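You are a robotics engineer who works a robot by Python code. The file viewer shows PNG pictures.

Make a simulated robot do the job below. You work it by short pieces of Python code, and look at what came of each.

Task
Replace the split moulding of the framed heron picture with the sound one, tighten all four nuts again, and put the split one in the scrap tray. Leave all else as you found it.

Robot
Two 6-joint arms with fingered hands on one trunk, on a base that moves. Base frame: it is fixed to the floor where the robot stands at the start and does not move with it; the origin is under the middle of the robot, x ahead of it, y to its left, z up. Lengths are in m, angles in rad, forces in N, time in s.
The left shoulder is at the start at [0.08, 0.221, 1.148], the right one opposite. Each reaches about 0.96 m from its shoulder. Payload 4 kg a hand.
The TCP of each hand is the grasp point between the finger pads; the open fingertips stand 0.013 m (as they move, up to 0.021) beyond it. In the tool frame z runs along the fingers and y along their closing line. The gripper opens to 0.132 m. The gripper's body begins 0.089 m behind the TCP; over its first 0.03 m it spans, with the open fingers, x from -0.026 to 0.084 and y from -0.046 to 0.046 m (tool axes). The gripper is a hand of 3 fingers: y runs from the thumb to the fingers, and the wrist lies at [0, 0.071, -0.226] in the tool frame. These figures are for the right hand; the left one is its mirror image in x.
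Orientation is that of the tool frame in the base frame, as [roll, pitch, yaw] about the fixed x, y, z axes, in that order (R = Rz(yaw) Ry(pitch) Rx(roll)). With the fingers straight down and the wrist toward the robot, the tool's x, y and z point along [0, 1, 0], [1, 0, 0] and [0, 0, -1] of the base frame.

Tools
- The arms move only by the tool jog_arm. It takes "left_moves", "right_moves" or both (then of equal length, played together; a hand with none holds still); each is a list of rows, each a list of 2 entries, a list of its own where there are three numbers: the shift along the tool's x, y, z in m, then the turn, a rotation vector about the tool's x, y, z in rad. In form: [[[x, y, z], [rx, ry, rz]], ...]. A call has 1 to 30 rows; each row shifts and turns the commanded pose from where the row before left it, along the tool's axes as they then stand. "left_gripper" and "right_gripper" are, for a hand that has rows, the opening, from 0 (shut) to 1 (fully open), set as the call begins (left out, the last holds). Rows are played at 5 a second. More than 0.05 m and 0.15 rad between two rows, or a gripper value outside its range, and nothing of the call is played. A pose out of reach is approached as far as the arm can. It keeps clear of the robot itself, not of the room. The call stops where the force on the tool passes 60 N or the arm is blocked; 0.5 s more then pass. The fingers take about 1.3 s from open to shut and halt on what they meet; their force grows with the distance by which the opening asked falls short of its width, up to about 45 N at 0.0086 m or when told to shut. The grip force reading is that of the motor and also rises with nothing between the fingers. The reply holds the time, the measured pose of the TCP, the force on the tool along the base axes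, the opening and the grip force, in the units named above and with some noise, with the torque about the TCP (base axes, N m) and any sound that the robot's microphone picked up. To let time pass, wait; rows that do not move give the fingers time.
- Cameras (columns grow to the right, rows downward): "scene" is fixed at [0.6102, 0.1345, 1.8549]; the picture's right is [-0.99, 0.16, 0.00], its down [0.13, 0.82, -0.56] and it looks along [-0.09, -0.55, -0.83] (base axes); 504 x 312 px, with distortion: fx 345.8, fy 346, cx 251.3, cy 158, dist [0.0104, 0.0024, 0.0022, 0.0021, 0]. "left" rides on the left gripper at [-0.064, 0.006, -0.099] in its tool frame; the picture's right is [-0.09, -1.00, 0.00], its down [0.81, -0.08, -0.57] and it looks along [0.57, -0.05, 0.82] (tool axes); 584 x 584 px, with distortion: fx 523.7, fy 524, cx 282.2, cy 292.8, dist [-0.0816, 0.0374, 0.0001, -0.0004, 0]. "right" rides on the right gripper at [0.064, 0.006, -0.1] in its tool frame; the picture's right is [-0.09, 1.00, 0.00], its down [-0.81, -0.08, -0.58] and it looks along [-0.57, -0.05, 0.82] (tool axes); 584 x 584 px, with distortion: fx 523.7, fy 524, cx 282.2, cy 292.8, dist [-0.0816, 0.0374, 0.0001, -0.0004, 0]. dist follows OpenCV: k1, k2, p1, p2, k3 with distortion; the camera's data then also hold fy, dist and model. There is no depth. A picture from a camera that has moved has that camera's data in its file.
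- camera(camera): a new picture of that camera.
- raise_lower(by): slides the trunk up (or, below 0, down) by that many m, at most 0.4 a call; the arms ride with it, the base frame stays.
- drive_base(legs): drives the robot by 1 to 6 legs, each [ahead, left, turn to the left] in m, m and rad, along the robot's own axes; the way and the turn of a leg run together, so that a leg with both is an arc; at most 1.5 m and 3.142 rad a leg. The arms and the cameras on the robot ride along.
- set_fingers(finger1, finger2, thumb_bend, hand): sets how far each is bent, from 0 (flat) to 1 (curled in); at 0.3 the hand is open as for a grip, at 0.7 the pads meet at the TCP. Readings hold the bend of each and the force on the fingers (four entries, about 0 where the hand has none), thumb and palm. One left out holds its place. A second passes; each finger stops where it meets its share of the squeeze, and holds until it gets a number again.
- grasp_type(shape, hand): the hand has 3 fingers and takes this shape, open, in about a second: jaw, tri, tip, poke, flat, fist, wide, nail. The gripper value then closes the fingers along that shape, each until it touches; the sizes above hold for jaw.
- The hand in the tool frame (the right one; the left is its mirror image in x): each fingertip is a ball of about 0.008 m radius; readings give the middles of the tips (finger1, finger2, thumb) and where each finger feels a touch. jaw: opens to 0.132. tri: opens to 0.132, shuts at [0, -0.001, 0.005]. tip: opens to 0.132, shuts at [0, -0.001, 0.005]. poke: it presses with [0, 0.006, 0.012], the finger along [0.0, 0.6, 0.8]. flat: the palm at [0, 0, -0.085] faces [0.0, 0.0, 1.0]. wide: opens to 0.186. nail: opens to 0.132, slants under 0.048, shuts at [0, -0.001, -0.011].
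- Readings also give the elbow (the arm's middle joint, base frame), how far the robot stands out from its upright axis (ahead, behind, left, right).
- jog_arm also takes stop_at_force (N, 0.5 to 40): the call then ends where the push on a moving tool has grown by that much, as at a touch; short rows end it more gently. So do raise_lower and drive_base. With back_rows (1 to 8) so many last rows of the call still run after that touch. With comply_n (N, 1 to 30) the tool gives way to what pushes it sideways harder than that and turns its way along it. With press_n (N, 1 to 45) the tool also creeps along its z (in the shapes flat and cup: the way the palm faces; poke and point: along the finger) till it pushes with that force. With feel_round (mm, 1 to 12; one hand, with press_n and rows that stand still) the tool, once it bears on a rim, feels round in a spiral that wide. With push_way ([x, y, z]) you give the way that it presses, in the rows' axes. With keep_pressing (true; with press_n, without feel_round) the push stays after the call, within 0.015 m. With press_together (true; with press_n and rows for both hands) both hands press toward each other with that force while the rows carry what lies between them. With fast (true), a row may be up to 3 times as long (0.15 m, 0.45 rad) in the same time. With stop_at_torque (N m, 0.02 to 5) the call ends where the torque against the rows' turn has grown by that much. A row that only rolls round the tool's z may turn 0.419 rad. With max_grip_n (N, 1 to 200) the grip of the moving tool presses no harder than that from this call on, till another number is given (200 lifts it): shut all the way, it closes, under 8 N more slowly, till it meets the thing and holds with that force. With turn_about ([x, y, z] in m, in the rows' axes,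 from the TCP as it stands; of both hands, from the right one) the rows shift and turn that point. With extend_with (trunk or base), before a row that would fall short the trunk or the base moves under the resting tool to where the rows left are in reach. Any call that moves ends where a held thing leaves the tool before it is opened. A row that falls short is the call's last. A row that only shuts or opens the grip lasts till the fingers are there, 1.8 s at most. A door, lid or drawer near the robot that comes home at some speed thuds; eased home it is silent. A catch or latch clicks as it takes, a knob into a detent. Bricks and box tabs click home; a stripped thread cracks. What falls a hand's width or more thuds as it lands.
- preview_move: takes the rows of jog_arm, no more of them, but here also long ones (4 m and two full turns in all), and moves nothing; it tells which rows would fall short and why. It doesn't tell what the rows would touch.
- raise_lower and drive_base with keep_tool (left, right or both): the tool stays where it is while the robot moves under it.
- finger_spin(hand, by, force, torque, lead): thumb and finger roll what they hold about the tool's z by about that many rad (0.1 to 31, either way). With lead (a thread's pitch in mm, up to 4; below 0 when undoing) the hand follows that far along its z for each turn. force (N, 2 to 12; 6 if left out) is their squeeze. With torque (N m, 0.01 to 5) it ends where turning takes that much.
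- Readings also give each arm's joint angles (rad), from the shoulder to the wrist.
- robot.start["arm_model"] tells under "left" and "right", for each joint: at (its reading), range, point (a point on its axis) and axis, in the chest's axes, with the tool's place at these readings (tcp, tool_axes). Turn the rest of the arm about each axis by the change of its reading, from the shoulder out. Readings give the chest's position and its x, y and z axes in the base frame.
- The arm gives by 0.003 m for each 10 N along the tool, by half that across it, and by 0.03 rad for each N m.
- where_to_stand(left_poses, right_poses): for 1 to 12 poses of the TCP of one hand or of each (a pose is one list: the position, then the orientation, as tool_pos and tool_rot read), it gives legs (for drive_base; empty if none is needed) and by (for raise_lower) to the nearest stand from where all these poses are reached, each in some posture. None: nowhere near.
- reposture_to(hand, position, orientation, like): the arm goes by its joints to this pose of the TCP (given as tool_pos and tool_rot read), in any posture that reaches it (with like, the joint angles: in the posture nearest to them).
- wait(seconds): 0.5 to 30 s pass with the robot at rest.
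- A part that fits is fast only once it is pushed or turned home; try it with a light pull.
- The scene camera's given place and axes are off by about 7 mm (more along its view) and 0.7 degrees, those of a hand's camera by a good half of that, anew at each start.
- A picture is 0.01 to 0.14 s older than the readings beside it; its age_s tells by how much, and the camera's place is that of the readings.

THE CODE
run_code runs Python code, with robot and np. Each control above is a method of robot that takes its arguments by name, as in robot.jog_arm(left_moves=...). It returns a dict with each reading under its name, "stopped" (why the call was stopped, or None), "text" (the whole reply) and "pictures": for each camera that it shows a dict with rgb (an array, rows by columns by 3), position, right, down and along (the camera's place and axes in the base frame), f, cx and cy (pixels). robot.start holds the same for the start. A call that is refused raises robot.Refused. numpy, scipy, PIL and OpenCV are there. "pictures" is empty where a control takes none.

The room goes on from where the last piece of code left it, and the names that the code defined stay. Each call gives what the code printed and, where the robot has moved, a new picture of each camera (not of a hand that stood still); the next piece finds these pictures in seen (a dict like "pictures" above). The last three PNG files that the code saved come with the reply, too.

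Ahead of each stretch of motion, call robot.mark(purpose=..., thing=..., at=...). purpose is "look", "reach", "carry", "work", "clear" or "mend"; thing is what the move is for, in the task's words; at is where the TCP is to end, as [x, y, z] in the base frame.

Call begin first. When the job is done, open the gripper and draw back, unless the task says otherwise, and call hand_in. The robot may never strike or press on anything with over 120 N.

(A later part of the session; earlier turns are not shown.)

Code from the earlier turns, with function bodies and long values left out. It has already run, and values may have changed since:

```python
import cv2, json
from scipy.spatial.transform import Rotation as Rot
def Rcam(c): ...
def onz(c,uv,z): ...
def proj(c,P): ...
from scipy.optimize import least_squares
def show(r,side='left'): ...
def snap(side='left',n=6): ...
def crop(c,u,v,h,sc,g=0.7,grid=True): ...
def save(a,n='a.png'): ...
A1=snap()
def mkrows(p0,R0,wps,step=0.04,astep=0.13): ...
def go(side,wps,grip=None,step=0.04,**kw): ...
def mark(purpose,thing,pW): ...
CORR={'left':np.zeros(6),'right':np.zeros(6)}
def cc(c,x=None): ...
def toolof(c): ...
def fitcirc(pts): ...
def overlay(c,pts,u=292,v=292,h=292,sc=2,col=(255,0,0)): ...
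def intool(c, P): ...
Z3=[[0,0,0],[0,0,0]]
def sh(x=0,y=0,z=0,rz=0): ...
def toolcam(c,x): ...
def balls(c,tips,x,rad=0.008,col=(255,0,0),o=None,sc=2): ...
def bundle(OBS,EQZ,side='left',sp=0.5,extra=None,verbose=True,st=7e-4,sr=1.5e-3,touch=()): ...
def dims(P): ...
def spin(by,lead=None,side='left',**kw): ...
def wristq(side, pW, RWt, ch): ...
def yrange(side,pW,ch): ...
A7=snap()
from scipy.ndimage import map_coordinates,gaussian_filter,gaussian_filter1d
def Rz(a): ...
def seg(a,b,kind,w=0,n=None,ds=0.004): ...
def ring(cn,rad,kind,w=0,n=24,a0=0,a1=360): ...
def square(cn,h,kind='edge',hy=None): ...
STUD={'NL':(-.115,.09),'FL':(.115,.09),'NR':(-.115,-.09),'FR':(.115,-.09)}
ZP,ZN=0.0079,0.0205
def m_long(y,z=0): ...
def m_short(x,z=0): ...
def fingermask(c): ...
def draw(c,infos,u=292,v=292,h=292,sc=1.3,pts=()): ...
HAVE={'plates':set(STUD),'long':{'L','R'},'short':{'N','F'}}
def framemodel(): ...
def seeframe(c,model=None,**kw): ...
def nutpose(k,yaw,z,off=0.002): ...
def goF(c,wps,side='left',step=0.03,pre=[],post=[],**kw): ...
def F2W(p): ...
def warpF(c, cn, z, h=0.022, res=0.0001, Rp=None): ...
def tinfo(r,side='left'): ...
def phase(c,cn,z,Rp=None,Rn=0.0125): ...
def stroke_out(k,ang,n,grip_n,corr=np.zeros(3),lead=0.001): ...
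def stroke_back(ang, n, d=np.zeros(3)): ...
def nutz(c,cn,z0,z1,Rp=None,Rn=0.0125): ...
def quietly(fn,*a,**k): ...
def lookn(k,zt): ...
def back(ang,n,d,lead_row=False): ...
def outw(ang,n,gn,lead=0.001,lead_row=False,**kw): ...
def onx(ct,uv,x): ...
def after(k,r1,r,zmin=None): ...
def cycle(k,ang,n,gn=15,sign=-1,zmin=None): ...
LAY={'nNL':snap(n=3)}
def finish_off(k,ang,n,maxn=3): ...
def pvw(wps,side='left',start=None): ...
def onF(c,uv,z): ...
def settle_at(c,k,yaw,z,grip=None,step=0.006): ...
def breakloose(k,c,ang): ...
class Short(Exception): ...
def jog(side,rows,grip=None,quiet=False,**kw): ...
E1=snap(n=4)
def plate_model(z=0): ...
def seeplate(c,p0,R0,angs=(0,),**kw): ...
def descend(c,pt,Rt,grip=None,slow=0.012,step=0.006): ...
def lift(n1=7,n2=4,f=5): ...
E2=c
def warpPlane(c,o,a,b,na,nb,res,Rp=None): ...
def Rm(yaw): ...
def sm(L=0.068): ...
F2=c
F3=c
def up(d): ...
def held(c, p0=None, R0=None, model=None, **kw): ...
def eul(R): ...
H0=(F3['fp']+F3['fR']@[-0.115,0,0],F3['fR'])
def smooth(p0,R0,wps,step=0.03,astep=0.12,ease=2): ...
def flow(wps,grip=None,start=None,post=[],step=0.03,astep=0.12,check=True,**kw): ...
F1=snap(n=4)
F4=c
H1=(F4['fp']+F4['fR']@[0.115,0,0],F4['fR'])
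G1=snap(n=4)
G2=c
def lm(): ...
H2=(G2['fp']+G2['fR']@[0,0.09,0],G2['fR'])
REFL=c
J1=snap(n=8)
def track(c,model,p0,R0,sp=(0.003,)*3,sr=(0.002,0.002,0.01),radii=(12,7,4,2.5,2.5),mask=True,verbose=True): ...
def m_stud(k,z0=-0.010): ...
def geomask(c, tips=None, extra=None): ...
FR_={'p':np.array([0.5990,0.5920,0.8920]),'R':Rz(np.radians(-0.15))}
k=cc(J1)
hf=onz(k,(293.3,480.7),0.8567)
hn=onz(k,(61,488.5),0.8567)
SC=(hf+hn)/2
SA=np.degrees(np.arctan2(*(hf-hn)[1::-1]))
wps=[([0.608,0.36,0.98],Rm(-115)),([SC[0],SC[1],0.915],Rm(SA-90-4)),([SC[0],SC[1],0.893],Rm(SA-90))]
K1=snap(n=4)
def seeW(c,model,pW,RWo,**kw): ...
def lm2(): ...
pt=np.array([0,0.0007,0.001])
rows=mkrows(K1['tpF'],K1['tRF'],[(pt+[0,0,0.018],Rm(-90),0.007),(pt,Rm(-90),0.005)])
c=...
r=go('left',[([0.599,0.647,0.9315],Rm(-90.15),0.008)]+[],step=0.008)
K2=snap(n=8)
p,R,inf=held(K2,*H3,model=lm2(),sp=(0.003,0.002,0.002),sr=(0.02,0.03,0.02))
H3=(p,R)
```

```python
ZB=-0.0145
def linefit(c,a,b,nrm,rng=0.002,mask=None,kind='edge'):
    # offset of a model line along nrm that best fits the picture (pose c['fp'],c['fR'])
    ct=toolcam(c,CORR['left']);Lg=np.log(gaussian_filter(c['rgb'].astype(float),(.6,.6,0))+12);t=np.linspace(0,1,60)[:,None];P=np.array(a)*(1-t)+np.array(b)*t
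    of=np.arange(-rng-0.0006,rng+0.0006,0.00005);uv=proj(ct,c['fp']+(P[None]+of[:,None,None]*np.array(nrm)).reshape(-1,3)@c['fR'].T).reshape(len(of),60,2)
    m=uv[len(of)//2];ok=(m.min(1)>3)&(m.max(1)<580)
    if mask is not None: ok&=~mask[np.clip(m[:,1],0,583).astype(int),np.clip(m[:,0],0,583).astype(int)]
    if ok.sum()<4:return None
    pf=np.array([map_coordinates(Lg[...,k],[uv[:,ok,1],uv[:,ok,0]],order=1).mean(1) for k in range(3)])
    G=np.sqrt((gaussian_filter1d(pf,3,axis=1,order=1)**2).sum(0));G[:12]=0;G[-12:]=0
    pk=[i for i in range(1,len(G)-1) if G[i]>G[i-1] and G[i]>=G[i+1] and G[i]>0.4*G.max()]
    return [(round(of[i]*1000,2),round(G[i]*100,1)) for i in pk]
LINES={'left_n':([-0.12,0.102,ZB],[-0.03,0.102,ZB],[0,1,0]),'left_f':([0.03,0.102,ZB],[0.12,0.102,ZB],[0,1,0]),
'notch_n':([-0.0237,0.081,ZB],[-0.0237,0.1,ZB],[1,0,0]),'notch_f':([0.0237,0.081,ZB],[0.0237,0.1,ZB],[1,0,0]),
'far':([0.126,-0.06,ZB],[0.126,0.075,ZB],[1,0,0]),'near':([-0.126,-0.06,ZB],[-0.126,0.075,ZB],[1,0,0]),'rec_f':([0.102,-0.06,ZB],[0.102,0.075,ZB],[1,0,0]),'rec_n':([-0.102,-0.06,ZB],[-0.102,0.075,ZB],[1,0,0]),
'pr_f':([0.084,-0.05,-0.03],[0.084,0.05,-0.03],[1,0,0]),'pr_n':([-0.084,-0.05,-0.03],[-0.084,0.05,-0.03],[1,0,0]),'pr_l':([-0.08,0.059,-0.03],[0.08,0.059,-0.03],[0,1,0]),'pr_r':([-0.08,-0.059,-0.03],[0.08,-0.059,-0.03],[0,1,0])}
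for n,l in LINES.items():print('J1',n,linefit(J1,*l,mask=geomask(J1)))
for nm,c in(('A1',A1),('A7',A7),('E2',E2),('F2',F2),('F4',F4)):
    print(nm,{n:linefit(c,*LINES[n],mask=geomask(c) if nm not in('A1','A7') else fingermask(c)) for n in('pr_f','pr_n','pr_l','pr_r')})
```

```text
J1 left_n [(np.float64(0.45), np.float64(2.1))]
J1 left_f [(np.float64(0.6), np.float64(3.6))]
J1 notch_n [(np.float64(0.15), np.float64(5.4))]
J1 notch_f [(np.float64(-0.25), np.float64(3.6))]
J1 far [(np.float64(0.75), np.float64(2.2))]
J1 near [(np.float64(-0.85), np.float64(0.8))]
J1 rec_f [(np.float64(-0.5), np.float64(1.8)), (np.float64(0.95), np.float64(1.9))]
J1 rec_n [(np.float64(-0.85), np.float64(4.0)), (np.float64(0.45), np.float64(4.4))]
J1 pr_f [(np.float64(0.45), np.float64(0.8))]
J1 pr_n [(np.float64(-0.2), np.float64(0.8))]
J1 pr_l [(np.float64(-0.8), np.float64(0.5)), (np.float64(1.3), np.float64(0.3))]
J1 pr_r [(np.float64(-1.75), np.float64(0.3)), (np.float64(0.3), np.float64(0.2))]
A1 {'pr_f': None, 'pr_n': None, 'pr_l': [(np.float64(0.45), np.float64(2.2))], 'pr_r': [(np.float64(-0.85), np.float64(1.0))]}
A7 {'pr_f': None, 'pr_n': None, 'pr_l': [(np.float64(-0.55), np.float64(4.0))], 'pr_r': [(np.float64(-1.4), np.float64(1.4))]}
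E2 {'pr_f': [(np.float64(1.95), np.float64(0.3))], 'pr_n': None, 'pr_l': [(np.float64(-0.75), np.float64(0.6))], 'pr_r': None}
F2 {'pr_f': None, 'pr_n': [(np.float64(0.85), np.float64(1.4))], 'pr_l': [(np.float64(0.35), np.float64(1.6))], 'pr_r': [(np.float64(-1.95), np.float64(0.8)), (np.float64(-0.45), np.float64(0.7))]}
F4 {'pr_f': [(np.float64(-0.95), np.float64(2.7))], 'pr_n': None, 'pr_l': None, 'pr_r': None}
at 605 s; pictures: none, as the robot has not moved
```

```python
def m_board(sides='LFN'):
    m=[]
    if 'L' in sides:
        m+=seg([-0.122,0.1025,ZB],[-0.027,0.1025,ZB],'edge')+seg([0.027,0.1025,ZB],[0.10,0.1025,ZB],'edge')
        m+=seg([-0.0235,0.081,ZB],[-0.0235,0.101,ZB],'edge',ds=0.0015)+seg([0.0235,0.081,ZB],[0.0235,0.101,ZB],'edge',ds=0.003)
    if 'F' in sides: m+=seg([0.1265,-0.065,ZB],[0.1265,0.068,ZB],'edge',ds=0.003)+seg([0.1022,-0.065,ZB],[0.1022,0.068,ZB],'dark',0.0014,ds=0.003)
    if 'N' in sides: m+=seg([-0.1265,-0.065,ZB],[-0.1265,0.068,ZB],'edge',ds=0.003)+seg([-0.1022,-0.065,ZB],[-0.1022,0.068,ZB],'dark',0.0014,ds=0.003)
    return m
def heldpoly(c,H,hx,hy,pad=0.001):
    ct=toolcam(c,CORR['left']);Q=np.array([[a*(hx+pad),b*(hy+pad),z] for a in(-1,1) for b in(-1,1) for z in(0.001,-0.0145)]);Pp=H[0]+Q@H[1].T
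    Pp[:,0]=np.maximum(Pp[:,0],-0.065)
    return cv2.convexHull(proj(ct,Pp).astype(np.float32))[:,0]
def relrep(c,H,holes):
    out=[]
    for hp,k in holes:
        q=c['fR'].T@(H[0]+H[1]@np.array(hp)-c['fp']);out.append(q-np.r_[STUD[k],0]);print('   hole',k,'offset mm',(out[-1]*1000).round(2))
    return out
mk=geomask(K2,extra=heldpoly(K2,H3,0.134,0.019))
p,R,inf=seeframe(K2,model=m_board('LF')+m_stud('FL',-0.006),mask=mk,radii=(8,5,3,2.5,2.5))
relrep(K2,H3,[([0.115,0,0],'FL'),([-0.115,0,0],'NL')]);print('tip',onF(K2,(342,501),0.0190))
save(draw(K2,[inf],sc=1.6))
```

```text
track n 57 / 57 inl 55 med 0.22 dx [-2.   1.2  0.6 -0.3 -0.2  2. ] sd [0.3 0.2 0.4 2.  2.  1.6]
  frame in W [0.597  0.5932 0.8926] yaw -0.04 | tcp in frame [0.0019 0.0571 0.0386] yaw -90.04
   hole FL offset mm [  2.55 -32.3   37.98]
   hole NL offset mm [  2.55 -31.86  36.62]
tip [0.1145 0.0898 0.019 ]
at 605 s; pictures: a.png
```

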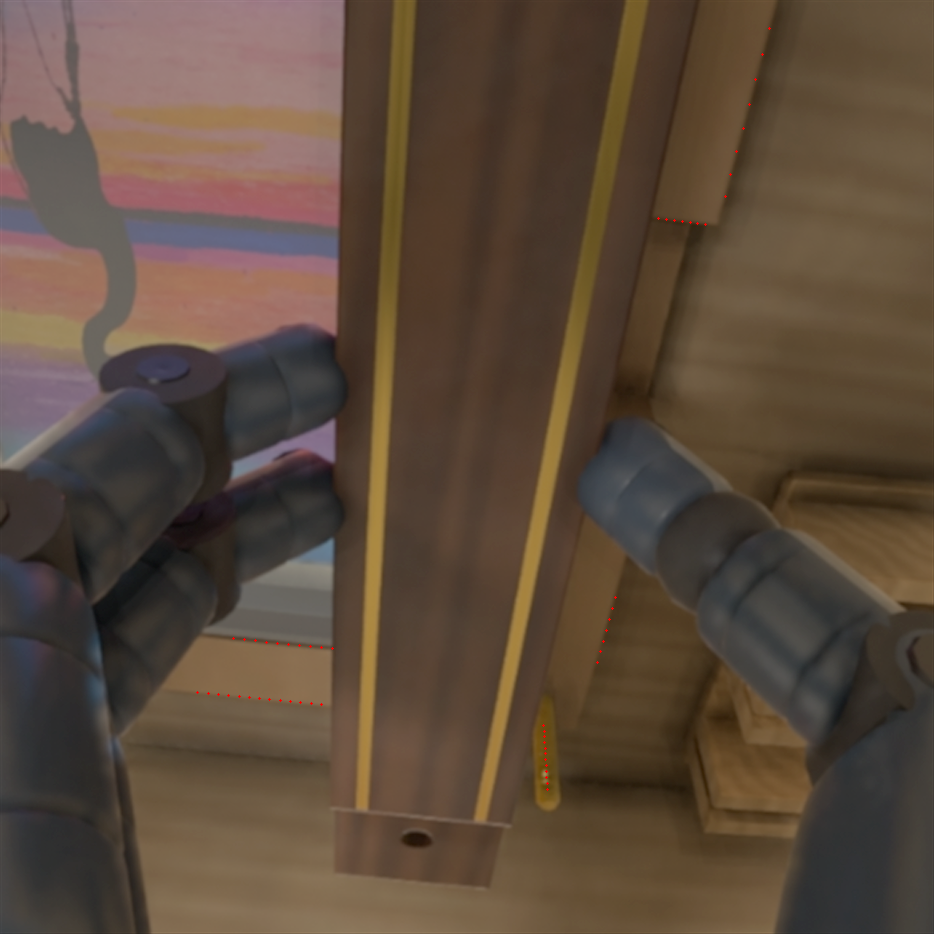

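```python
def heldlevel(c,H,model,**kw):
    return track(c,model,H[0],H[1],sp=(0.003,0.002,0.002),sr=(0.02,0.002,0.02),radii=(6,4,2.5,2.5),**kw)
for nm,c in(('G2',G2),('REFL',REFL)):
    Hs=heldlevel(c,H2,lm()+seg([0.134,-0.017,-0.0075],[0.134,-0.006,-0.0075],'edge',ds=.002)+seg([0.134,0.006,-0.0075],[0.134,0.017,-0.0075],'edge',ds=.002)+(ring([0.115,0,-0.0075],0.0035,'edge',n=16) if nm=='REFL' else []))[:2]
    mk_=geomask(c,extra=heldpoly(c,Hs,0.134,0.019))
    p,R,inf=seeframe(c,model=m_board('LF'),mask=mk_,radii=(8,5,3,2.5,2.5));print(nm,Hs[0])
    relrep(c,Hs,[([0.115,0,0],'FL'),([-0.115,0,0],'NL')])
Hs=heldlevel(K2,(H3[0],H2[1]),lm2())[:2];print(Hs[0]);relrep(K2,Hs,[([0.115,0,0],'FL'),([-0.115,0,0],'NL')])
save(np.hstack([crop(c,258,515,60,4,g=0.5) for c in(G2,REFL,K2)]))
```

```text
track n 87 / 87 inl 86 med 0.08 dx [ 0.1 -0.  -0.   6.  -0.2 -0.1] sd [ 0.9  0.   0.3 13.3  1.9  1. ]
  track n 28 / 28 inl 28 med 0.46 dx [-2.6 -0.   0.8  0.  -0.4  1.2] sd [2.1 3.  1.4 2.  2.  8.9]
  frame in W [0.5964 0.592  0.8928] yaw -0.08 | tcp in frame [ 0.0028  0.0916 -0.0014] yaw -89.95
G2 [-0.0005  0.0004 -0.0006]
   hole FL offset mm [ 2.38  0.91 -0.75]
   hole NL offset mm [ 2.38  1.61 -0.76]
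  track n 103 / 103 inl 100 med 0.15 dx [ 0.4 -0.  -0.   3.1 -0.3  0.8] sd [ 0.8  0.   0.3 12.6  1.9  1. ]
  track n 22 / 22 inl 22 med 0.25 dx [-2.  -0.   0.1 -0.  -0.2  1.8] sd [2.  3.  1.7 2.  2.  9.1]
  frame in W [0.597  0.592  0.8921] yaw -0.05 | tcp in frame [0.0039 0.0911 0.0362] yaw -90.11
REFL [-0.0002  0.0004 -0.0007]
   hole FL offset mm [ 3.76  0.16 36.78]
   hole NL offset mm [ 3.77  1.31 36.9 ]
  track n 102 / 102 inl 102 med 0.11 dx [ 0.2  0.   0.   2.4 -0.1  2.5] sd [ 0.8  0.1  0.3 14.7  1.9  0.9]
[ 0.0008 -0.0009  0.0012]
   hole FL offset mm [  2.76 -32.29  37.89]
   hole NL offset mm [  2.76 -31.86  36.72]
at 605 s; pictures: a.png
```

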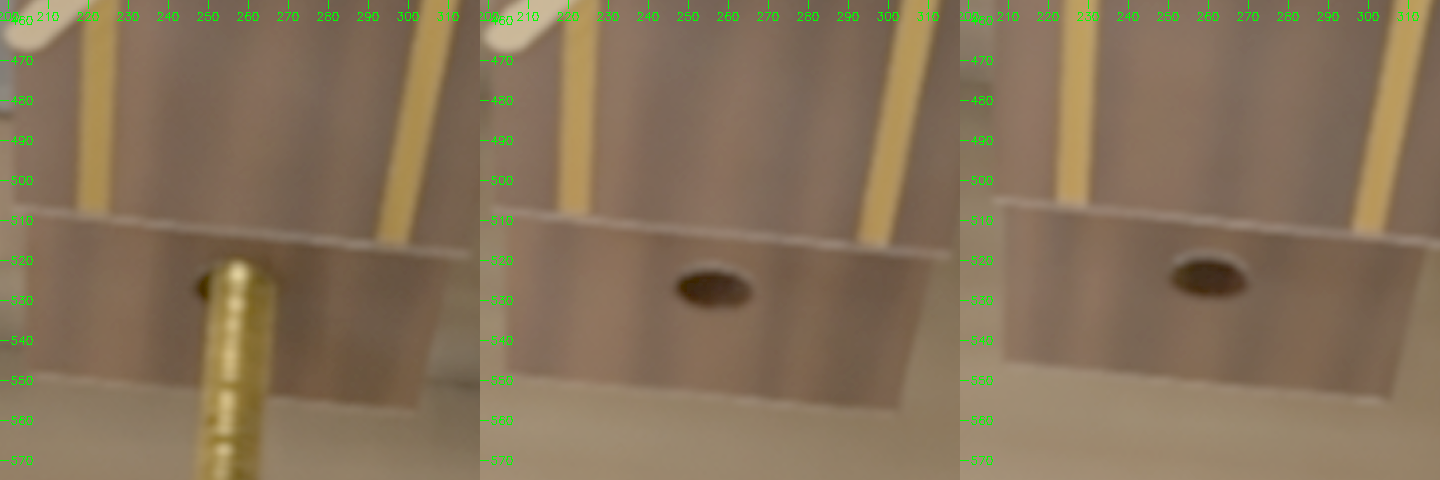

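```python
def patchalign(ref,c,regions,mask_ref,mask_c,p0,R0,hs=13,srch=9,sp=(0.003,)*3,sr=(0.002,0.002,0.01),verbose=True):
    """frame pose in picture c from textured patches of ref; regions = [(polygon in ref pixels, z in frame coords)]"""
    ct=toolcam(c,CORR['left']);A=np.log(gaussian_filter(ref['rgb'].astype(np.float32),(.8,.8,0))+12);B=np.log(gaussian_filter(c['rgb'].astype(np.float32),(.8,.8,0))+12)
    o=ref['fR'].T@(ct['position']-ref['fp']);p,R=np.array(p0,float),R0
    cen=[]
    for poly,z in regions:
        m=np.zeros((584,584),np.uint8);cv2.fillPoly(m,[np.array(poly,np.int32)],1);m=(m>0)&~mask_ref
        m=cv2.erode(m.astype(np.uint8),np.ones((2*hs+1,2*hs+1),np.uint8),borderValue=0)>0
        for v in range(0,584,hs):
            for u in range(0,584,hs):
                if m[v,u]:cen.append((onF(ref,(u,v),z),z))
    for it in range(2):
        cc_=dict(c);cc_['fp'],cc_['fR']=p,R;obs=[]
        for P,z in cen:
            uv=proj(ct,p+R@P)[0];u,v=np.round(uv).astype(int);e=hs+srch
            if min(u,v)<e or max(u,v)>583-e or mask_c[v-hs:v+hs+1,u-hs:u+hs+1].any():continue
            q=np.float32([(u-hs,v-hs),(u+hs,v-hs),(u+hs,v+hs),(u-hs,v+hs)]);Q=np.array([onF(cc_,tuple(x),z) for x in q]);qr=proj(ct,ref['fp']+Q@ref['fR'].T).astype(np.float32)
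            Hm=cv2.getPerspectiveTransform(q-np.float32([u-hs,v-hs]),qr);T=cv2.warpPerspective(A,Hm,(2*hs+1,2*hs+1),flags=cv2.INTER_CUBIC|cv2.WARP_INVERSE_MAP)
            S=cv2.matchTemplate(B[v-e:v+e+1,u-e:u+e+1],T,cv2.TM_CCOEFF_NORMED);yy,xx=np.mgrid[-srch:srch+1,-srch:srch+1];j=np.unravel_index((S-0.0004*(xx**2+yy**2)).argmax(),S.shape)
            if S[j]<0.8 or min(j)==0 or max(j)==2*srch:continue
            s3=S[j[0]-1:j[0]+2,j[1]-1:j[1]+2];gd=np.array([s3[1,2]-s3[1,0],s3[2,1]-s3[0,1]])/2
            Hs_=-np.array([[s3[1,2]+s3[1,0]-2*s3[1,1],(s3[2,2]+s3[0,0]-s3[0,2]-s3[2,0])/4],[0,s3[2,1]+s3[0,1]-2*s3[1,1]]]);Hs_[1,0]=Hs_[0,1]
            w,Vv=np.linalg.eigh(Hs_);w=np.clip(w,1e-5,None);d=Vv@np.clip((Vv.T@gd)/w,-1,1)
            Wt=Vv@np.diag(np.sqrt(np.clip(w-0.002,0,0.03)/(1.003-S[j])/2).clip(0,1.2))@Vv.T
            obs.append((P,uv+np.array([j[1]-srch,j[0]-srch])+d,Wt))
        if len(obs)<4:print('few patches');return p,R,None
        PP=np.array([x[0] for x in obs]);UV=np.array([x[1] for x in obs]);WW=np.array([x[2] for x in obs])
        def res(x):
            e=np.einsum('nij,nj->ni',WW,proj(ct,p0+R0@x[:3]+PP@(R0@Rot.from_rotvec(x[3:]).as_matrix()).T)-UV).ravel()
            return np.r_[np.sign(e)*np.sqrt(np.log1p((e/0.5)**2))*0.5,x/np.r_[sp,sr]]
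        sol=least_squares(res,np.zeros(6),x_scale=1e-3);x=sol.x;p,R=p0+R0@x[:3],R0@Rot.from_rotvec(x[3:]).as_matrix()
    sd=np.sqrt(np.diag(np.linalg.inv(sol.jac.T@sol.jac)))
    if verbose:print('  patches',len(obs),'dx',(x*1000).round(1),'sd',(sd*1000).round(1),'med',np.median(np.abs(sol.fun[:-6])).round(2))
    return p,R,dict(uv=UV)
def setpose(c,p,R):
    c['fp'],c['fR']=p,R;c['tpF']=-R.T@p;c['tRF']=R.T;print('  tcp in frame',c['tpF'],'yaw %.2f'%np.degrees(np.arctan2(R.T[1,1],R.T[0,1])))
def guess(c):
    tp,tR=toolof(c);return tR.T@(FR_['p']-tp),tR.T@FR_['R']
FR_={'p':np.array([0.5972,0.5928,0.8922]),'R':Rz(np.radians(-0.1))}
p,R,inf=seeframe(G1,model=m_long(.09)+[m for m in m_board('F') if m[0][1]<0.066]+m_stud('FL',-0.003),mask=geomask(G1),radii=(8,5,3,2.5,2.5))
print('G1 stud',onF(G1,(256.3,510.5),0.0197))
d=K2['tRF'].T@np.array([-0.0019,0.0321,0.0]);rz=-np.radians(0.11)
r=jog('left',[sh(*(d*w),rz=rz*w) for w in(0.15,0.3,0.3,0.18,0.07)]+[Z3]*2)
K3=snap(n=8);Hs=heldlevel(K3,Hs,lm2())[:2];print(Hs[0])
REG_G1=[([(0,0),(195,0),(190,360),(0,350)],-0.031),([(60,385),(212,400),(212,445),(60,440)],ZB),([(350,300),(584,290),(584,540),(355,540)],-0.025)]
mk3=geomask(K3,extra=heldpoly(K3,Hs,0.134,0.019))
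p,R,inf=patchalign(G1,K3,REG_G1,geomask(G1),mk3,*guess(K3));setpose(K3,p,R)
relrep(K3,Hs,[([0.115,0,0],'FL'),([-0.115,0,0],'NL')])
save(np.hstack([draw(K3,[inf],sc=1.2),crop(G1,292,292,292,1.2,grid=False)]))
```

```text
track n 114 / 114 inl 113 med 0.23 dx [ 1.1  0.5 -0.5 -0.1 -0.6 -2.2] sd [0.8 0.1 0.6 2.  1.9 1.2]
  frame in W [0.5983 0.5933 0.8917] yaw -0.23 | tcp in frame [-0.      0.0903  0.0328] yaw -89.36
G1 stud [0.1141 0.0904 0.0197]
left t 606.1 W [0.5982 0.6811 0.9317] yaw -90.1 F [-0.3  0.1 -1.2] w 0.0356 g 18.6 stop None
  track n 102 / 102 inl 102 med 0.1 dx [-0.   0.6 -0.4 -7.1 -0.1  0. ] sd [ 0.8  0.1  0.4 15.1  1.9  0.9]
[ 0.0008 -0.0015  0.0016]
  patches 201 dx [ 1.2  2.  -1.1 -1.3  1.1 -2.5] sd [0.1 0.1 0.3 1.6 1.6 1. ] med 0.05
  tcp in frame [-0.0002  0.0872  0.0401] yaw -89.87
   hole FL offset mm [ 0.65 -1.22 39.14]
   hole NL offset mm [ 0.65 -1.53 37.78]
at 606 s; pictures: scene, left, a.png
```

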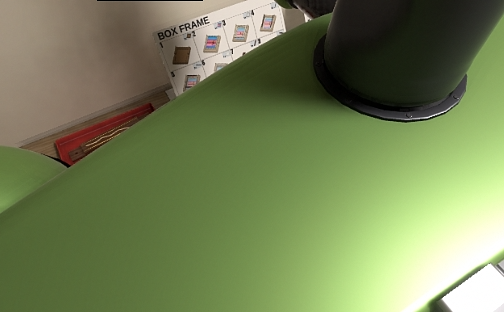

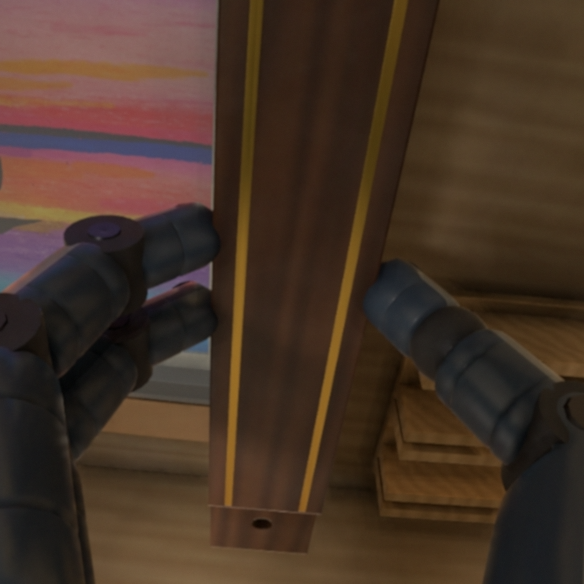

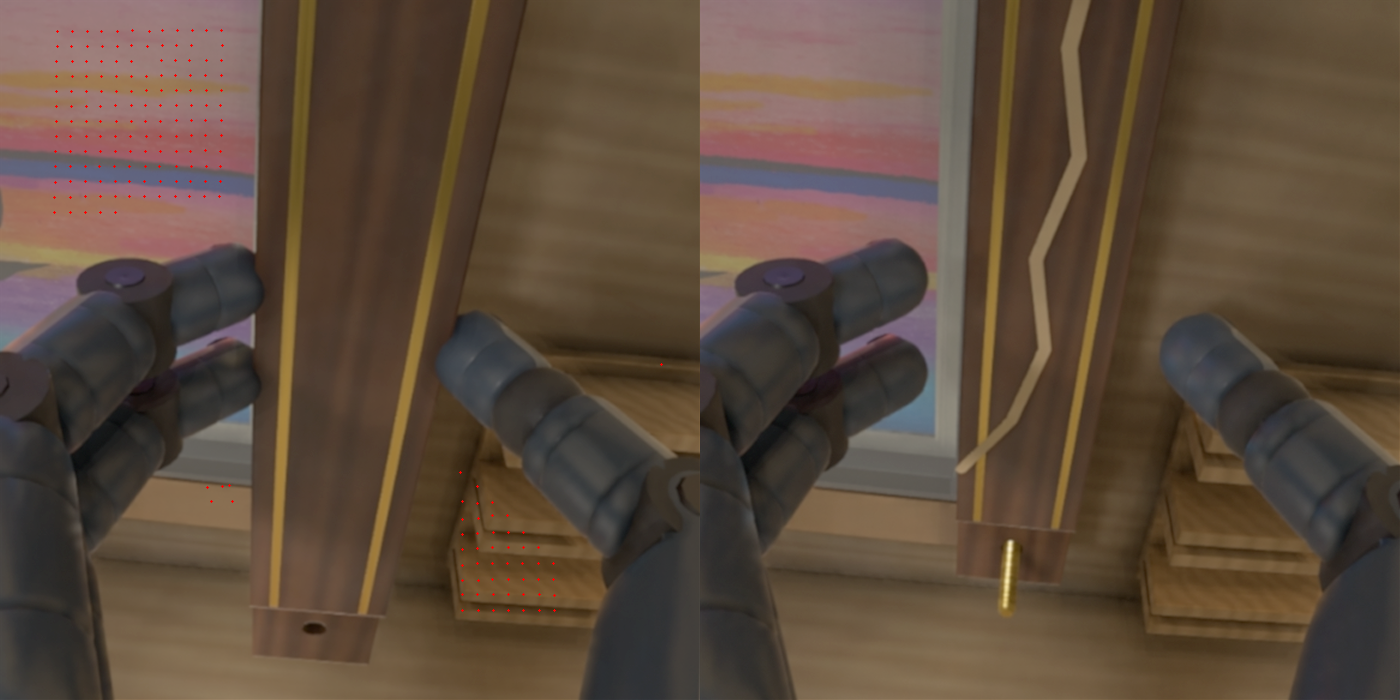

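```python
HsG=quietly(heldlevel,REFL,H2,lm2())[:2]
p,R,inf=patchalign(G1,G2,REG_G1,geomask(G1),geomask(G2,extra=heldpoly(G2,HsG,0.134,0.019)),*guess(G2));setpose(G2,p,R)
bias=relrep(G2,HsG,[([0.115,0,0],'FL'),([-0.115,0,0],'NL')])
p,R,inf=patchalign(K2,K3,[([(0,0),(205,0),(205,360),(0,350)],-0.031),([(60,395),(205,400),(205,445),(60,440)],ZB)],geomask(K2),mk3,*guess(K3))
c_=dict(K3);setpose(c_,p,R);relrep(c_,Hs,[([0.115,0,0],'FL'),([-0.115,0,0],'NL')])
```

```text
patches 120 dx [ 0.4  1.5 -0.1 -0.2  0.6 -2.4] sd [0.1 0.2 0.3 1.9 1.8 1.7] med 0.09
  tcp in frame [ 0.0014  0.0894 -0.0008] yaw -89.80
   hole FL offset mm [ 1.23 -0.93  0.04]
   hole NL offset mm [ 1.23 -1.07 -0.21]
  patches 64 dx [-0.1  0.9  0.1 -0.  -0.1  0.7] sd [0.2 0.3 0.5 2.  2.  4.3] med 0.03
  tcp in frame [0.0014 0.0883 0.0389] yaw -90.04
   hole FL offset mm [ 2.24 -0.44 37.72]
   hole NL offset mm [ 2.24 -0.03 36.63]
at 606 s; pictures: none, as the robot has not moved
```

```python
def orthoP(c,z,res=0.0003,mask=None):
    xs=np.arange(0.078,-0.078,-res);ys=np.arange(0.054,-0.054,-res);X,Y=np.meshgrid(xs,ys,indexing='ij');P=np.stack([X.ravel(),Y.ravel(),np.full(X.size,z)],1)
    uv=proj(toolcam(c,CORR['left']),c['fp']+P@c['fR'].T).reshape(X.shape+(2,)).astype(np.float32)
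    L=np.log(c['rgb'].astype(np.float32)+12);im=cv2.remap(L,uv[...,0],uv[...,1],cv2.INTER_CUBIC);ok=cv2.remap((~mask).astype(np.uint8),uv[...,0],uv[...,1],cv2.INTER_NEAREST)>0
    im=gaussian_filter(im,(1.2,1.2,0))-gaussian_filter(im,(6,6,0));return im,cv2.erode(ok.astype(np.uint8),np.ones((25,25),np.uint8))>0
nomask=np.zeros((584,584),bool);mA1=nomask.copy();mA1[190:,:35]=True
E1m=geomask(E1)
for nm,c,m in(('A7',A7,fingermask(A7)|(np.arange(584)[None]>505)),('E2',E2,geomask(E2)),('E1',E1,E1m)):
    out=[]
    for z in np.arange(-0.036,-0.0245,0.001):
        a,oa=orthoP(A1,z,mask=mA1);b,ob=orthoP(c,z,mask=m);o=oa&ob;out.append(round(float(np.corrcoef(a[o].ravel(),b[o].ravel())[0,1]),2))
    print(nm,o.sum(),out)
```

```text
A7 67649 [-0.29, -0.3, -0.24, -0.07, 0.2, 0.49, 0.71, 0.77, 0.7, 0.46, 0.09, -0.2]
E2 36841 [-0.26, -0.34, -0.3, -0.24, -0.23, -0.07, 0.45, 0.94, 0.73, 0.13, -0.19, -0.24]
E1 119843 [-0.19, -0.16, -0.12, -0.12, -0.1, 0.08, 0.52, 0.91, 0.84, 0.38, 0.0, -0.13]
at 606 s; pictures: none, as the robot has not moved
```

```python
ZPR=-0.0288
def printreg(c): 
    ct=toolcam(c,CORR['left']);t=np.linspace(0,1,8)[:-1,None];q=np.array([[.08,.056],[-.08,.056],[-.08,-.056],[.08,-.056]]);Q=np.vstack([q[i]*(1-t)+q[(i+1)%4]*t for i in range(4)])
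    X=c['fp']+np.c_[Q,np.full(len(Q),ZPR)]@c['fR'].T;Xc=(X-ct['position'])@Rcam(ct);Xc[:,2]=np.maximum(Xc[:,2],0.03)
    xn=Xc[:,:2]/Xc[:,2:];r2=np.minimum((xn**2).sum(1,keepdims=True),0.7);uv=xn*(1-0.0816*r2+0.0374*r2**2)*523.8+[282.2,292.8]
    return [(uv,ZPR)]
holesL=[([0.115,0,0],'FL'),([-0.115,0,0],'NL')]
for rn,ref,rm in(('A1',A1,mA1),('E1',E1,E1m),('J1',J1,geomask(J1))):
  for nm,c,Hh in(('G2',G2,HsG),('K3',K3,Hs)):
    p,R,inf=quietly(patchalign,ref,c,printreg(ref),rm,geomask(c,extra=heldpoly(c,Hh,0.134,0.019)),*guess(c),hs=11)
    c_=dict(c);quietly(setpose,c_,p,R);o=quietly(relrep,c_,Hh,holesL);print(rn,nm,len(inf['uv']) if inf else 0,(np.array(o)*1000).round(2).tolist())
```

```text
A1 G2 22 [[2.09, -0.83, 0.51], [2.09, -0.58, 0.39]]
A1 K3 46 [[1.55, -0.9, 38.96], [1.55, -0.86, 37.85]]
E1 G2 20 [[2.41, -1.18, -0.08], [2.41, -0.74, -0.2]]
E1 K3 47 [[1.59, -0.64, 38.89], [1.59, -1.07, 37.78]]
J1 G2 9 [[2.33, -0.7, -0.02], [2.33, -0.38, -0.14]]
J1 K3 23 [[1.65, -0.37, 38.5], [1.66, -0.68, 37.4]]
at 606 s; pictures: none, as the robot has not moved
```

```python
mark('work','sound moulding',F2W([0,0.09,0.001]))
def dF(c,v): return c['tRF'].T@np.array(v,float)
r=jog('left',[sh(*dF(K3,[0.0003,0.0005,-0.001]))]+[sh(*dF(K3,[0,0,-0.001]))]*11,stop_at_force=3);tinfo(r)
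def checkL(c,Hh):
    Hn=quietly(heldlevel,c,Hh,lm2())[:2]
    p,R,inf=quietly(patchalign,G1,c,[(REG_G1[0][0],ZPR)]+REG_G1[1:2],geomask(G1),geomask(c,extra=heldpoly(c,Hn,0.134,0.019)),*guess(c));setpose(c,p,R);relrep(c,Hn,holesL);return Hn
c=snap(n=4);Hn=checkL(c,Hs);print(Hn[0],eul(Hs[1].T@Hn[1]))
```

```text
left t 608.7 W [0.5981 0.6816 0.9207] yaw -90.0 F [-0.   0.5 -0.8] w 0.0356 g 17.8 stop None
    tips [[-0.0114, 0.0233, 0.0052], [0.0122, 0.0244, 0.0055], [0.0003, -0.0286, 0.0035]] F [7.9, 7.9, 0.0, 0.0, 15.8, 0.1] touch [[-0.0116, 0.0192, 0.0054], [0.011, 0.0178, 0.0054], [0.0001, -0.0208, 0.0045]] T [ 0.01 -0.04 -0.01]
  tcp in frame [-0.0011  0.0886  0.0286] yaw -89.77
   hole FL offset mm [-0.47  0.36 27.67]
   hole NL offset mm [-0.46 -0.33 26.21]
[ 0.0006 -0.0015  0.0016] [-0.39 -0.01 -0.01]
at 609 s; pictures: scene, left
```

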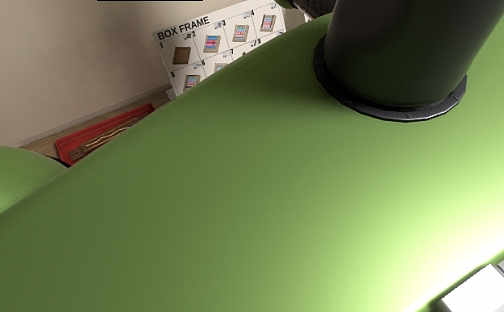

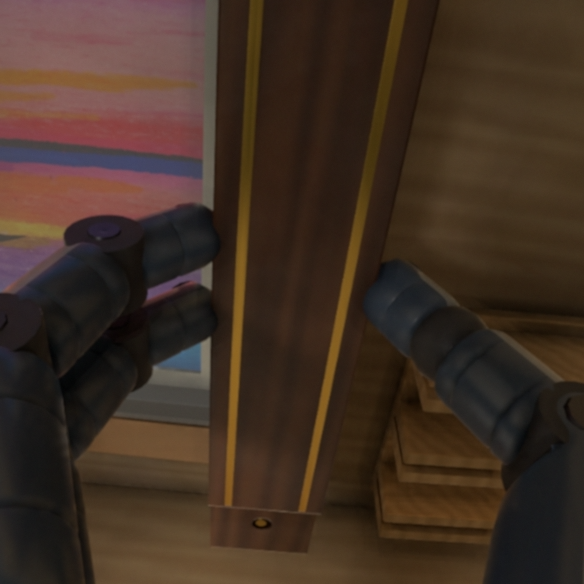

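```python
r=jog('left',[sh(*dF(c,[0,0,-0.003]))]*7+[sh(*dF(c,[0,0,-0.001]))]*10,stop_at_force=3.5);tinfo(r)
c=snap(n=4);Hn=checkL(c,Hs);print(Hn[0],eul(Hs[1].T@Hn[1]))
```

```text
left t 612.5 W [0.5977 0.6806 0.8947] yaw -90.0 F [-0.5  1.   1.3] w 0.037 g 17.9 stop stopped in row 16 (left hand): the force on the tool changed by as much as 
    tips [[-0.0121, 0.0228, 0.0038], [0.0122, 0.0244, 0.0055], [0.0001, -0.0265, 0.0034]] F [8.4, 9.1, 0.1, 0.0, 18.1, 0.0] touch [[-0.0115, 0.0187, 0.0044], [0.0105, 0.0193, 0.0049], [0.0006, -0.0206, 0.0036]] T [ 0.01  0.02 -0.02]
  tcp in frame [-0.0008  0.0876  0.0009] yaw -89.77
   hole FL offset mm [-1.26 -0.85  0.45]
   hole NL offset mm [-1.25 -1.42 -1.04]
[-0.0005 -0.0013  0.0011] [-0.01  0.02 -0.03]
at 612 s; pictures: scene, left
```

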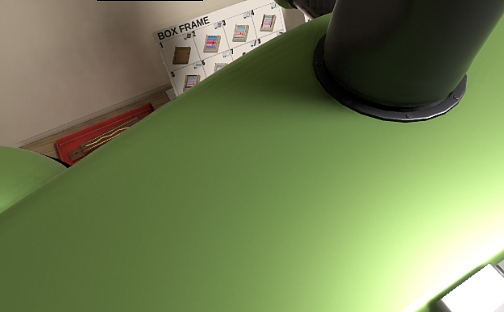

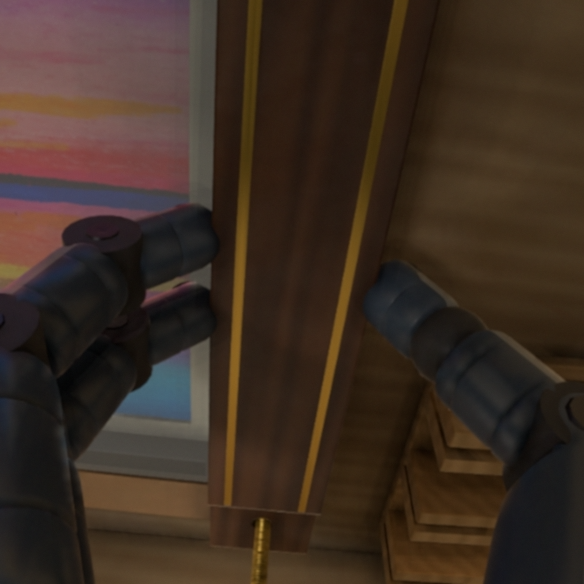

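```python
mark('clear','sound moulding',F2W([0,0.09,0.05]))
r=jog('left',[Z3,up(0.006),up(0.018)],grip=0.049/0.132,quiet=True)
HAVE['long']={'L','R'};L1=snap(n=4);seeframe(L1,model=m_long(.09)+[m for m in m_board('F') if m[0][1]<0.066]+m_stud('FL',-0.003),mask=geomask(L1))
def objW(c,H):
    tp,tR=toolof(c);return tp+tR@H[0],tR@H[1]
def sm2(): return sm()+square([0,-0.09,ZP],0.018)
Hq=quietly(held,LAY['sF'],*H1)[:2];pW,RWo=objW(LAY['sF'],Hq);print(pW,eul(RWo))
mark('reach','far short moulding',[0.521,0.944,0.866])
r=flow([([0.59,0.70,0.945],Rm(-90)),([0.53,0.90,0.935],Rm(-90)),([0.521,0.944,0.915],Rm(-90)),([0.521,0.944,0.893],Rm(-90))],post=[Z3],step=0.035)
M1=snap(n=4);p,R,inf=seeW(M1,sm2(),pW,RWo,radii=(12,7,4,2.5,2.5));save(np.hstack([draw(M1,[inf],270,440,100,3),crop(L1,270,470,100,3)]))
```

```text
track n 119 / 119 inl 107 med 0.16 dx [ 0.8  0.8  1.9 -0.2 -0.7 -0.1] sd [0.7 0.1 0.5 2.  1.9 1.1]
  frame in W [0.598  0.5936 0.8941] yaw -0.10 | tcp in frame [-0.0017  0.0884  0.0233] yaw -89.93
[0.5164 0.9453 0.8632] [-0.24  0.09 90.22]
left t 617.4 W [0.5229 0.9422 0.8936] yaw -90.1 F [0.6 0.4 0. ] w 0.0496 g 0.0 stop None
  track n 102 / 102 inl 92 med 0.28 dx [ 0.3 -1.8 -0.8 -0.5 -0.1  0.3] sd [0.1 0.6 0.5 1.9 2.  1.2]
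  obj in W [0.5181 0.9456 0.8624] | tcp in obj [-0.0017 -0.0043  0.0297] yaw 179.76
at 617 s; pictures: scene, left, a.png
```

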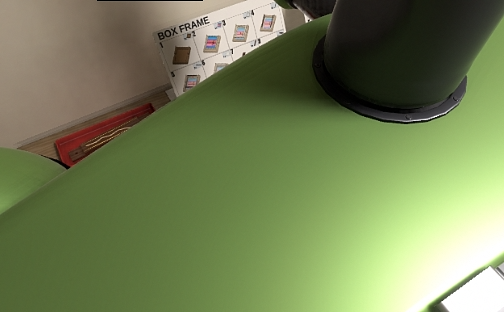

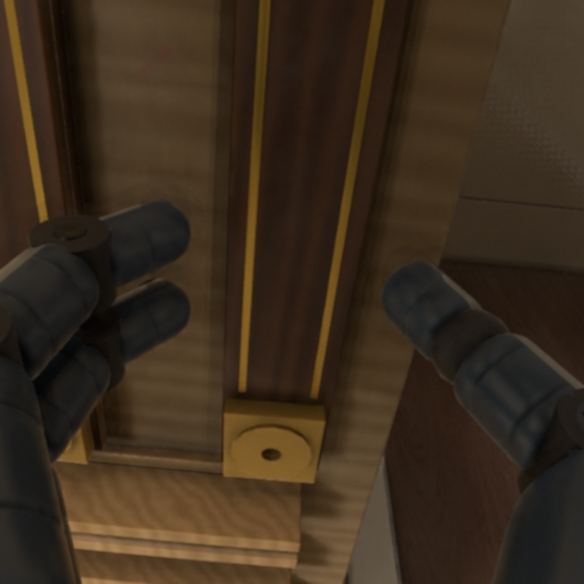

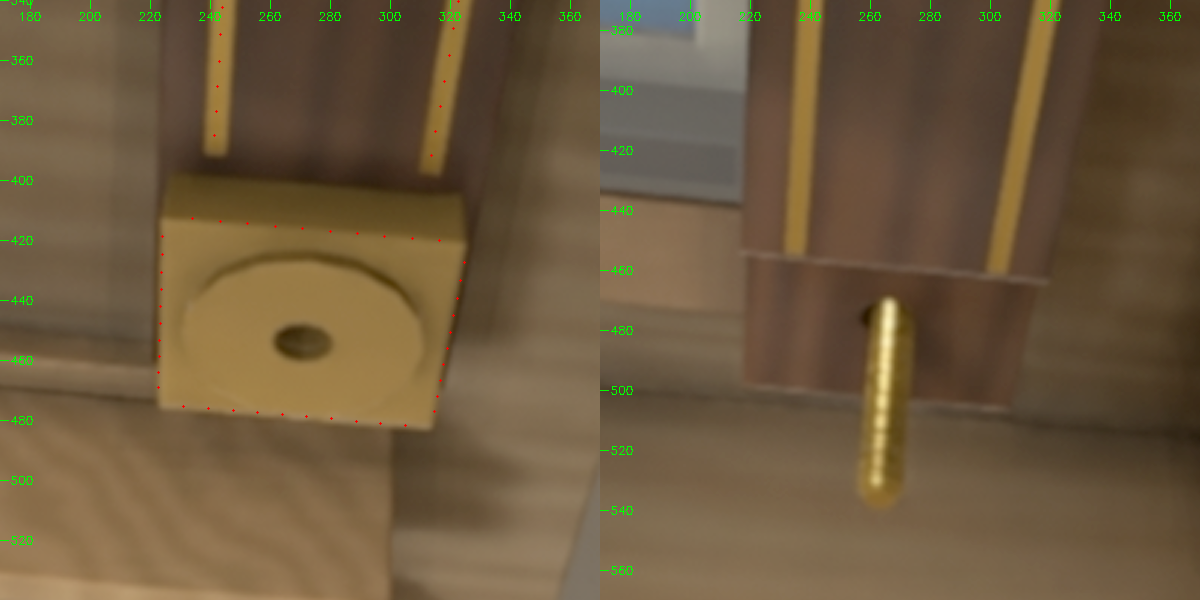

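```python
def sm3(): return sm()+sum([seg([d-0.001,-0.069,0],[d+0.001,-0.069,0],'edge',n=5) for d in(-.013,.013)],[])
def heldS(c,H,verbose=False):
    p,R,inf=track(c,sm3(),H[0],H[1],sp=(0.002,0.003,0.002),sr=(0.003,0.02,0.02),radii=(7,4,2.5,2.5),verbose=verbose)
    sc,pp,Rp,inf2=seeplate(c,p+R@[0,-0.09,ZP],R,sp=(0.001,0.001,0.0001),sr=(0.001,0.001,0.05),radii=(4,3,2.5),mask=False)
    print('   held',p,'plate in moulding',(R.T@(pp-p)*1000).round(2),'turn',eul(R.T@Rp)[2]);return p,R
def picks(c,Hg,pW,RWo):
    pt=np.array([0.0008,-0.002,0.0012])
    rows=mkrows(c['tpF'],c['tRF'],[(pt+[0,0,0.018],Rm(-180),0.007),(pt,Rm(-180),0.005)])
    r=jog('left',rows+[Z3]);tinfo(r)
    c=snap(n=3);p,R,inf=seeW(c,sm2(),pW,RWo,radii=(14,8,4,2.5,2.5))
    assert abs(c['tpF'][2]-0.0012)<0.0014 and abs(c['tpF'][0])<0.003
    r=jog('left',[Z3]*2,grip=0.0,max_grip_n=18);tinfo(r)
    r=jog('left',[up(0.003),up(0.006),up(0.01),Z3]);tinfo(r)
    c=snap(n=4);return heldS(c,(p,R)),c
print('F4');HF4=heldS(F4,H1);print('F3');HF3=heldS(F3,H0)
print('now');heldS(M1,(M1['fp'],M1['fR']))
Hh,c=picks(M1,H1,np.array([0.5181,0.9456,0.8624]),RWo)
```

```text
F4
   held [-0.0018  0.001   0.0003] plate in moulding [  0.18 -89.92   7.9 ] turn -0.84
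F3
   held [-0.0024  0.0002  0.0009] plate in moulding [  0.96 -88.99   7.88] turn -1.22
now
   held [-0.0035 -0.0029  0.0299] plate in moulding [ -0.33 -89.69   7.9 ] turn 0.18
left t 619.1 W [0.5205 0.9449 0.8651] yaw -89.9 F [-0.7 -0.4  3.8] w 0.0496 g 0.2 stop None
    tips [[-0.0119, 0.0315, 0.0045], [0.0119, 0.0319, 0.0047], [-0.0004, -0.0335, 0.0043]] F [0.1, 0.1, 0.0, 0.0, 4.2, 0.0] touch [None, None, [0.0012, -0.0362, 0.0135]] T [0.15 0.03 0.01]
  track n 104 / 104 inl 86 med 0.23 dx [-0.4 -0.1  0.6 -0.6 -0.2 -0.4] sd [0.  0.6 0.3 1.9 2.  1. ]
  obj in W [0.5182 0.9452 0.863 ] | tcp in obj [ 0.0013 -0.003   0.0015] yaw 179.76
left t 620.6 W [0.5209 0.9448 0.8646] yaw -89.9 F [1.3 0.8 1.2] w 0.0341 g 17.9 stop None
    tips [[-0.012, 0.0237, 0.0048], [0.0118, 0.0228, 0.0055], [0.0, -0.024, 0.0029]] F [8.2, 8.1, 0.1, 0.0, 18.5, 0.0] touch [[-0.0115, 0.0191, 0.0043], [0.0113, 0.0191, 0.0054], [0.0006, -0.0211, 0.0039]] T [ 0.06 -0.01  0.01]
left t 621.7 W [0.5203 0.9449 0.8833] yaw -89.9 F [0.2 0.2 0.4] w 0.0341 g 17.8 stop None
    tips [[-0.012, 0.0237, 0.0048], [0.0118, 0.0228, 0.0055], [0.0, -0.024, 0.0029]] F [8.1, 8.8, 0.0, 0.0, 16.8, 0.1] touch [[-0.0122, 0.0204, 0.0052], [0.0111, 0.0181, 0.0054], [0.0002, -0.0204, 0.0027]] T [-0.03 -0.02 -0.01]
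   held [-0.002   0.0012  0.001 ] plate in moulding [ -0.54 -89.8    7.9 ] turn 0.64
at 622 s; pictures: scene, left
```

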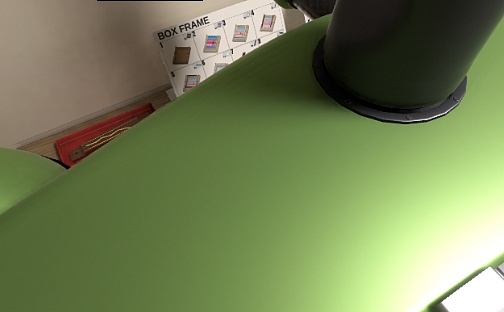

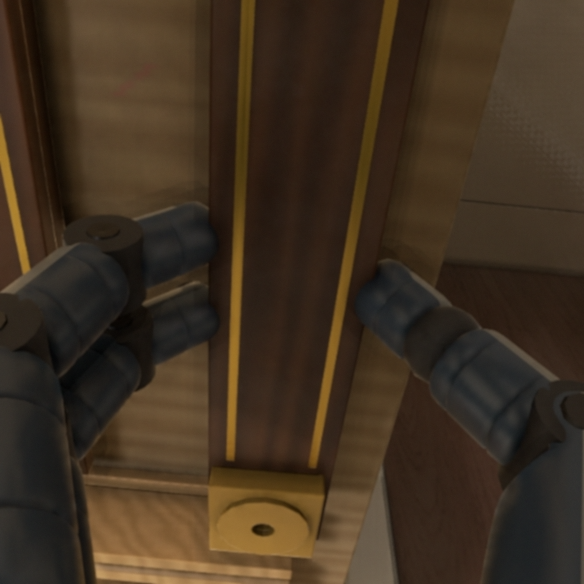

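```python
FR_={'p':np.array([0.5980,0.5930,0.8922]),'R':Rz(np.radians(-0.12))}
mark('carry','far short moulding with its corner plates',F2W([0.116,-0.002,0.001]))
r=flow([([0.523,0.94,0.92],Rm(-90)),([0.545,0.87,0.95],Rm(-103)),([0.63,0.68,0.957],Rm(-155)),(F2W([0.108,0.002,0.055]),Rm(-179)),(F2W([0.1155,-0.002,0.0335]),Rm(-180.2))],step=0.025,post=[Z3]*2)
N1=snap(n=8);Hh=heldS(N1,Hh)
holesF=[([0,-0.09,0],'FR'),([0,0.09,0],'FL')]
def spoly(c,H):
    ct=toolcam(c,CORR['left']);Q=np.array([[a*0.0205,b,z] for a in(-1,1) for b in(-0.111,0.06) for z in(0.011,-0.0145)]);return cv2.convexHull(proj(ct,H[0]+Q@H[1].T).astype(np.float32))[:,0]
def posesS(c,H,refs,holes,extra_model=True):
    mk=geomask(c,extra=spoly(c,H));outs=[]
    for rn,ref,rm in refs:
        p,R,inf=quietly(patchalign,ref,c,printreg(ref),rm,mk,*guess(c),hs=11)
        c_=dict(c);quietly(setpose,c_,p,R);o=np.array(quietly(relrep,c_,H,holes))
        p2,R2,inf2=quietly(track,c,m_long(-.09),p,R,sp=(0.0002,0.002,0.0003),sr=(1e-4,1e-4,0.002),mask=mk,radii=(5,3,2.5))
        c2=dict(c);quietly(setpose,c2,p2,R2);o2=np.array(quietly(relrep,c2,H,holes))
        print('  ',rn,len(inf['uv']) if inf else 0,(o*1000).round(2).tolist(),'| with gold lines y',(o2[:,1]*1000).round(2));outs.append(o)
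    c['fp'],c['fR'],c['tpF'],c['tRF']=c_['fp'],c_['fR'],c_['tpF'],c_['tRF'];return np.array(outs)
Ffar=F1;REFS_F=[('A1',A1,mA1),('J1',J1,geomask(J1)),('Ffar',Ffar,geomask(Ffar))]
print('seated');oS=posesS(dict(F4),HF4,REFS_F,holesF);print('now');oN=posesS(N1,Hh,REFS_F,holesF)
```

```text
left t 626.4 W [0.7166 0.5885 0.9304] yaw -179.8 F [ 0.2 -0.2 -0.9] w 0.0338 g 18.2 stop None
   held [-0.0014  0.0013  0.0007] plate in moulding [ -0.17 -89.62   7.9 ] turn 1.03
seated
   A1 8 [[0.27, -0.32, -0.98], [-0.04, -0.32, -0.99]] | with gold lines y [-2.03 -2.03]
   J1 9 [[-0.27, 0.57, -1.03], [-0.76, 0.57, -1.04]] | with gold lines y [-2. -2.]
   Ffar 94 [[0.2, 0.13, 0.62], [-0.02, 0.13, 0.6]] | with gold lines y [0.22 0.22]
now
   A1 24 [[1.79, -1.17, 36.02], [0.22, -1.18, 35.16]] | with gold lines y [-0.92 -0.93]
   J1 31 [[1.96, -0.8, 36.21], [0.3, -0.81, 35.36]] | with gold lines y [-0.66 -0.67]
   Ffar 136 [[1.35, -1.14, 36.3], [0.36, -1.14, 35.42]] | with gold lines y [-0.7 -0.7]
at 626 s; pictures: scene, left
```

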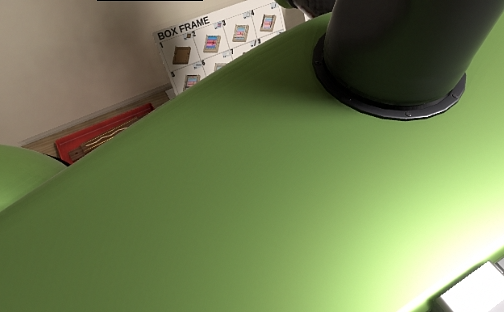

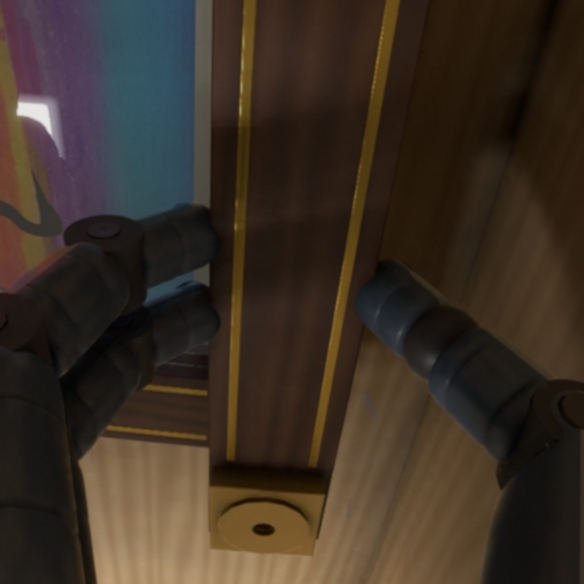

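```python
mark('work','far short moulding with its corner plates',F2W([0.116,-0.002,0.001]))
def rotF(c,a): return c['tRF'].T@np.array([0,0,a])
def stepF(c,v,a=0): return [dF(c,v).tolist(),rotF(c,a).tolist()]
r=jog('left',[stepF(N1,[-0.0009,0.001,-0.002],-0.0053),stepF(N1,[0,0,-0.002]),stepF(N1,[0,0,-0.001]),Z3,Z3])
N2=snap(n=8);Hh=heldS(N2,Hh);oN=posesS(N2,Hh,REFS_F,holesF)
```

```text
left t 627.5 W [0.715  0.5905 0.9234] yaw 179.8 F [-0.  -0.4 -0.8] w 0.0338 g 18.0 stop None
   held [-0.001   0.0013  0.0004] plate in moulding [  1.1  -89.06   7.9 ] turn 0.92
   A1 23 [[1.58, -0.89, 30.58], [-0.35, -0.91, 29.79]] | with gold lines y [-0.76 -0.77]
   J1 25 [[1.8, -0.5, 30.92], [-0.14, -0.52, 30.14]] | with gold lines y [-0.34 -0.35]
   Ffar 127 [[1.25, -0.65, 31.03], [-0.19, -0.66, 30.21]] | with gold lines y [-0.31 -0.32]
at 628 s; pictures: scene, left
```

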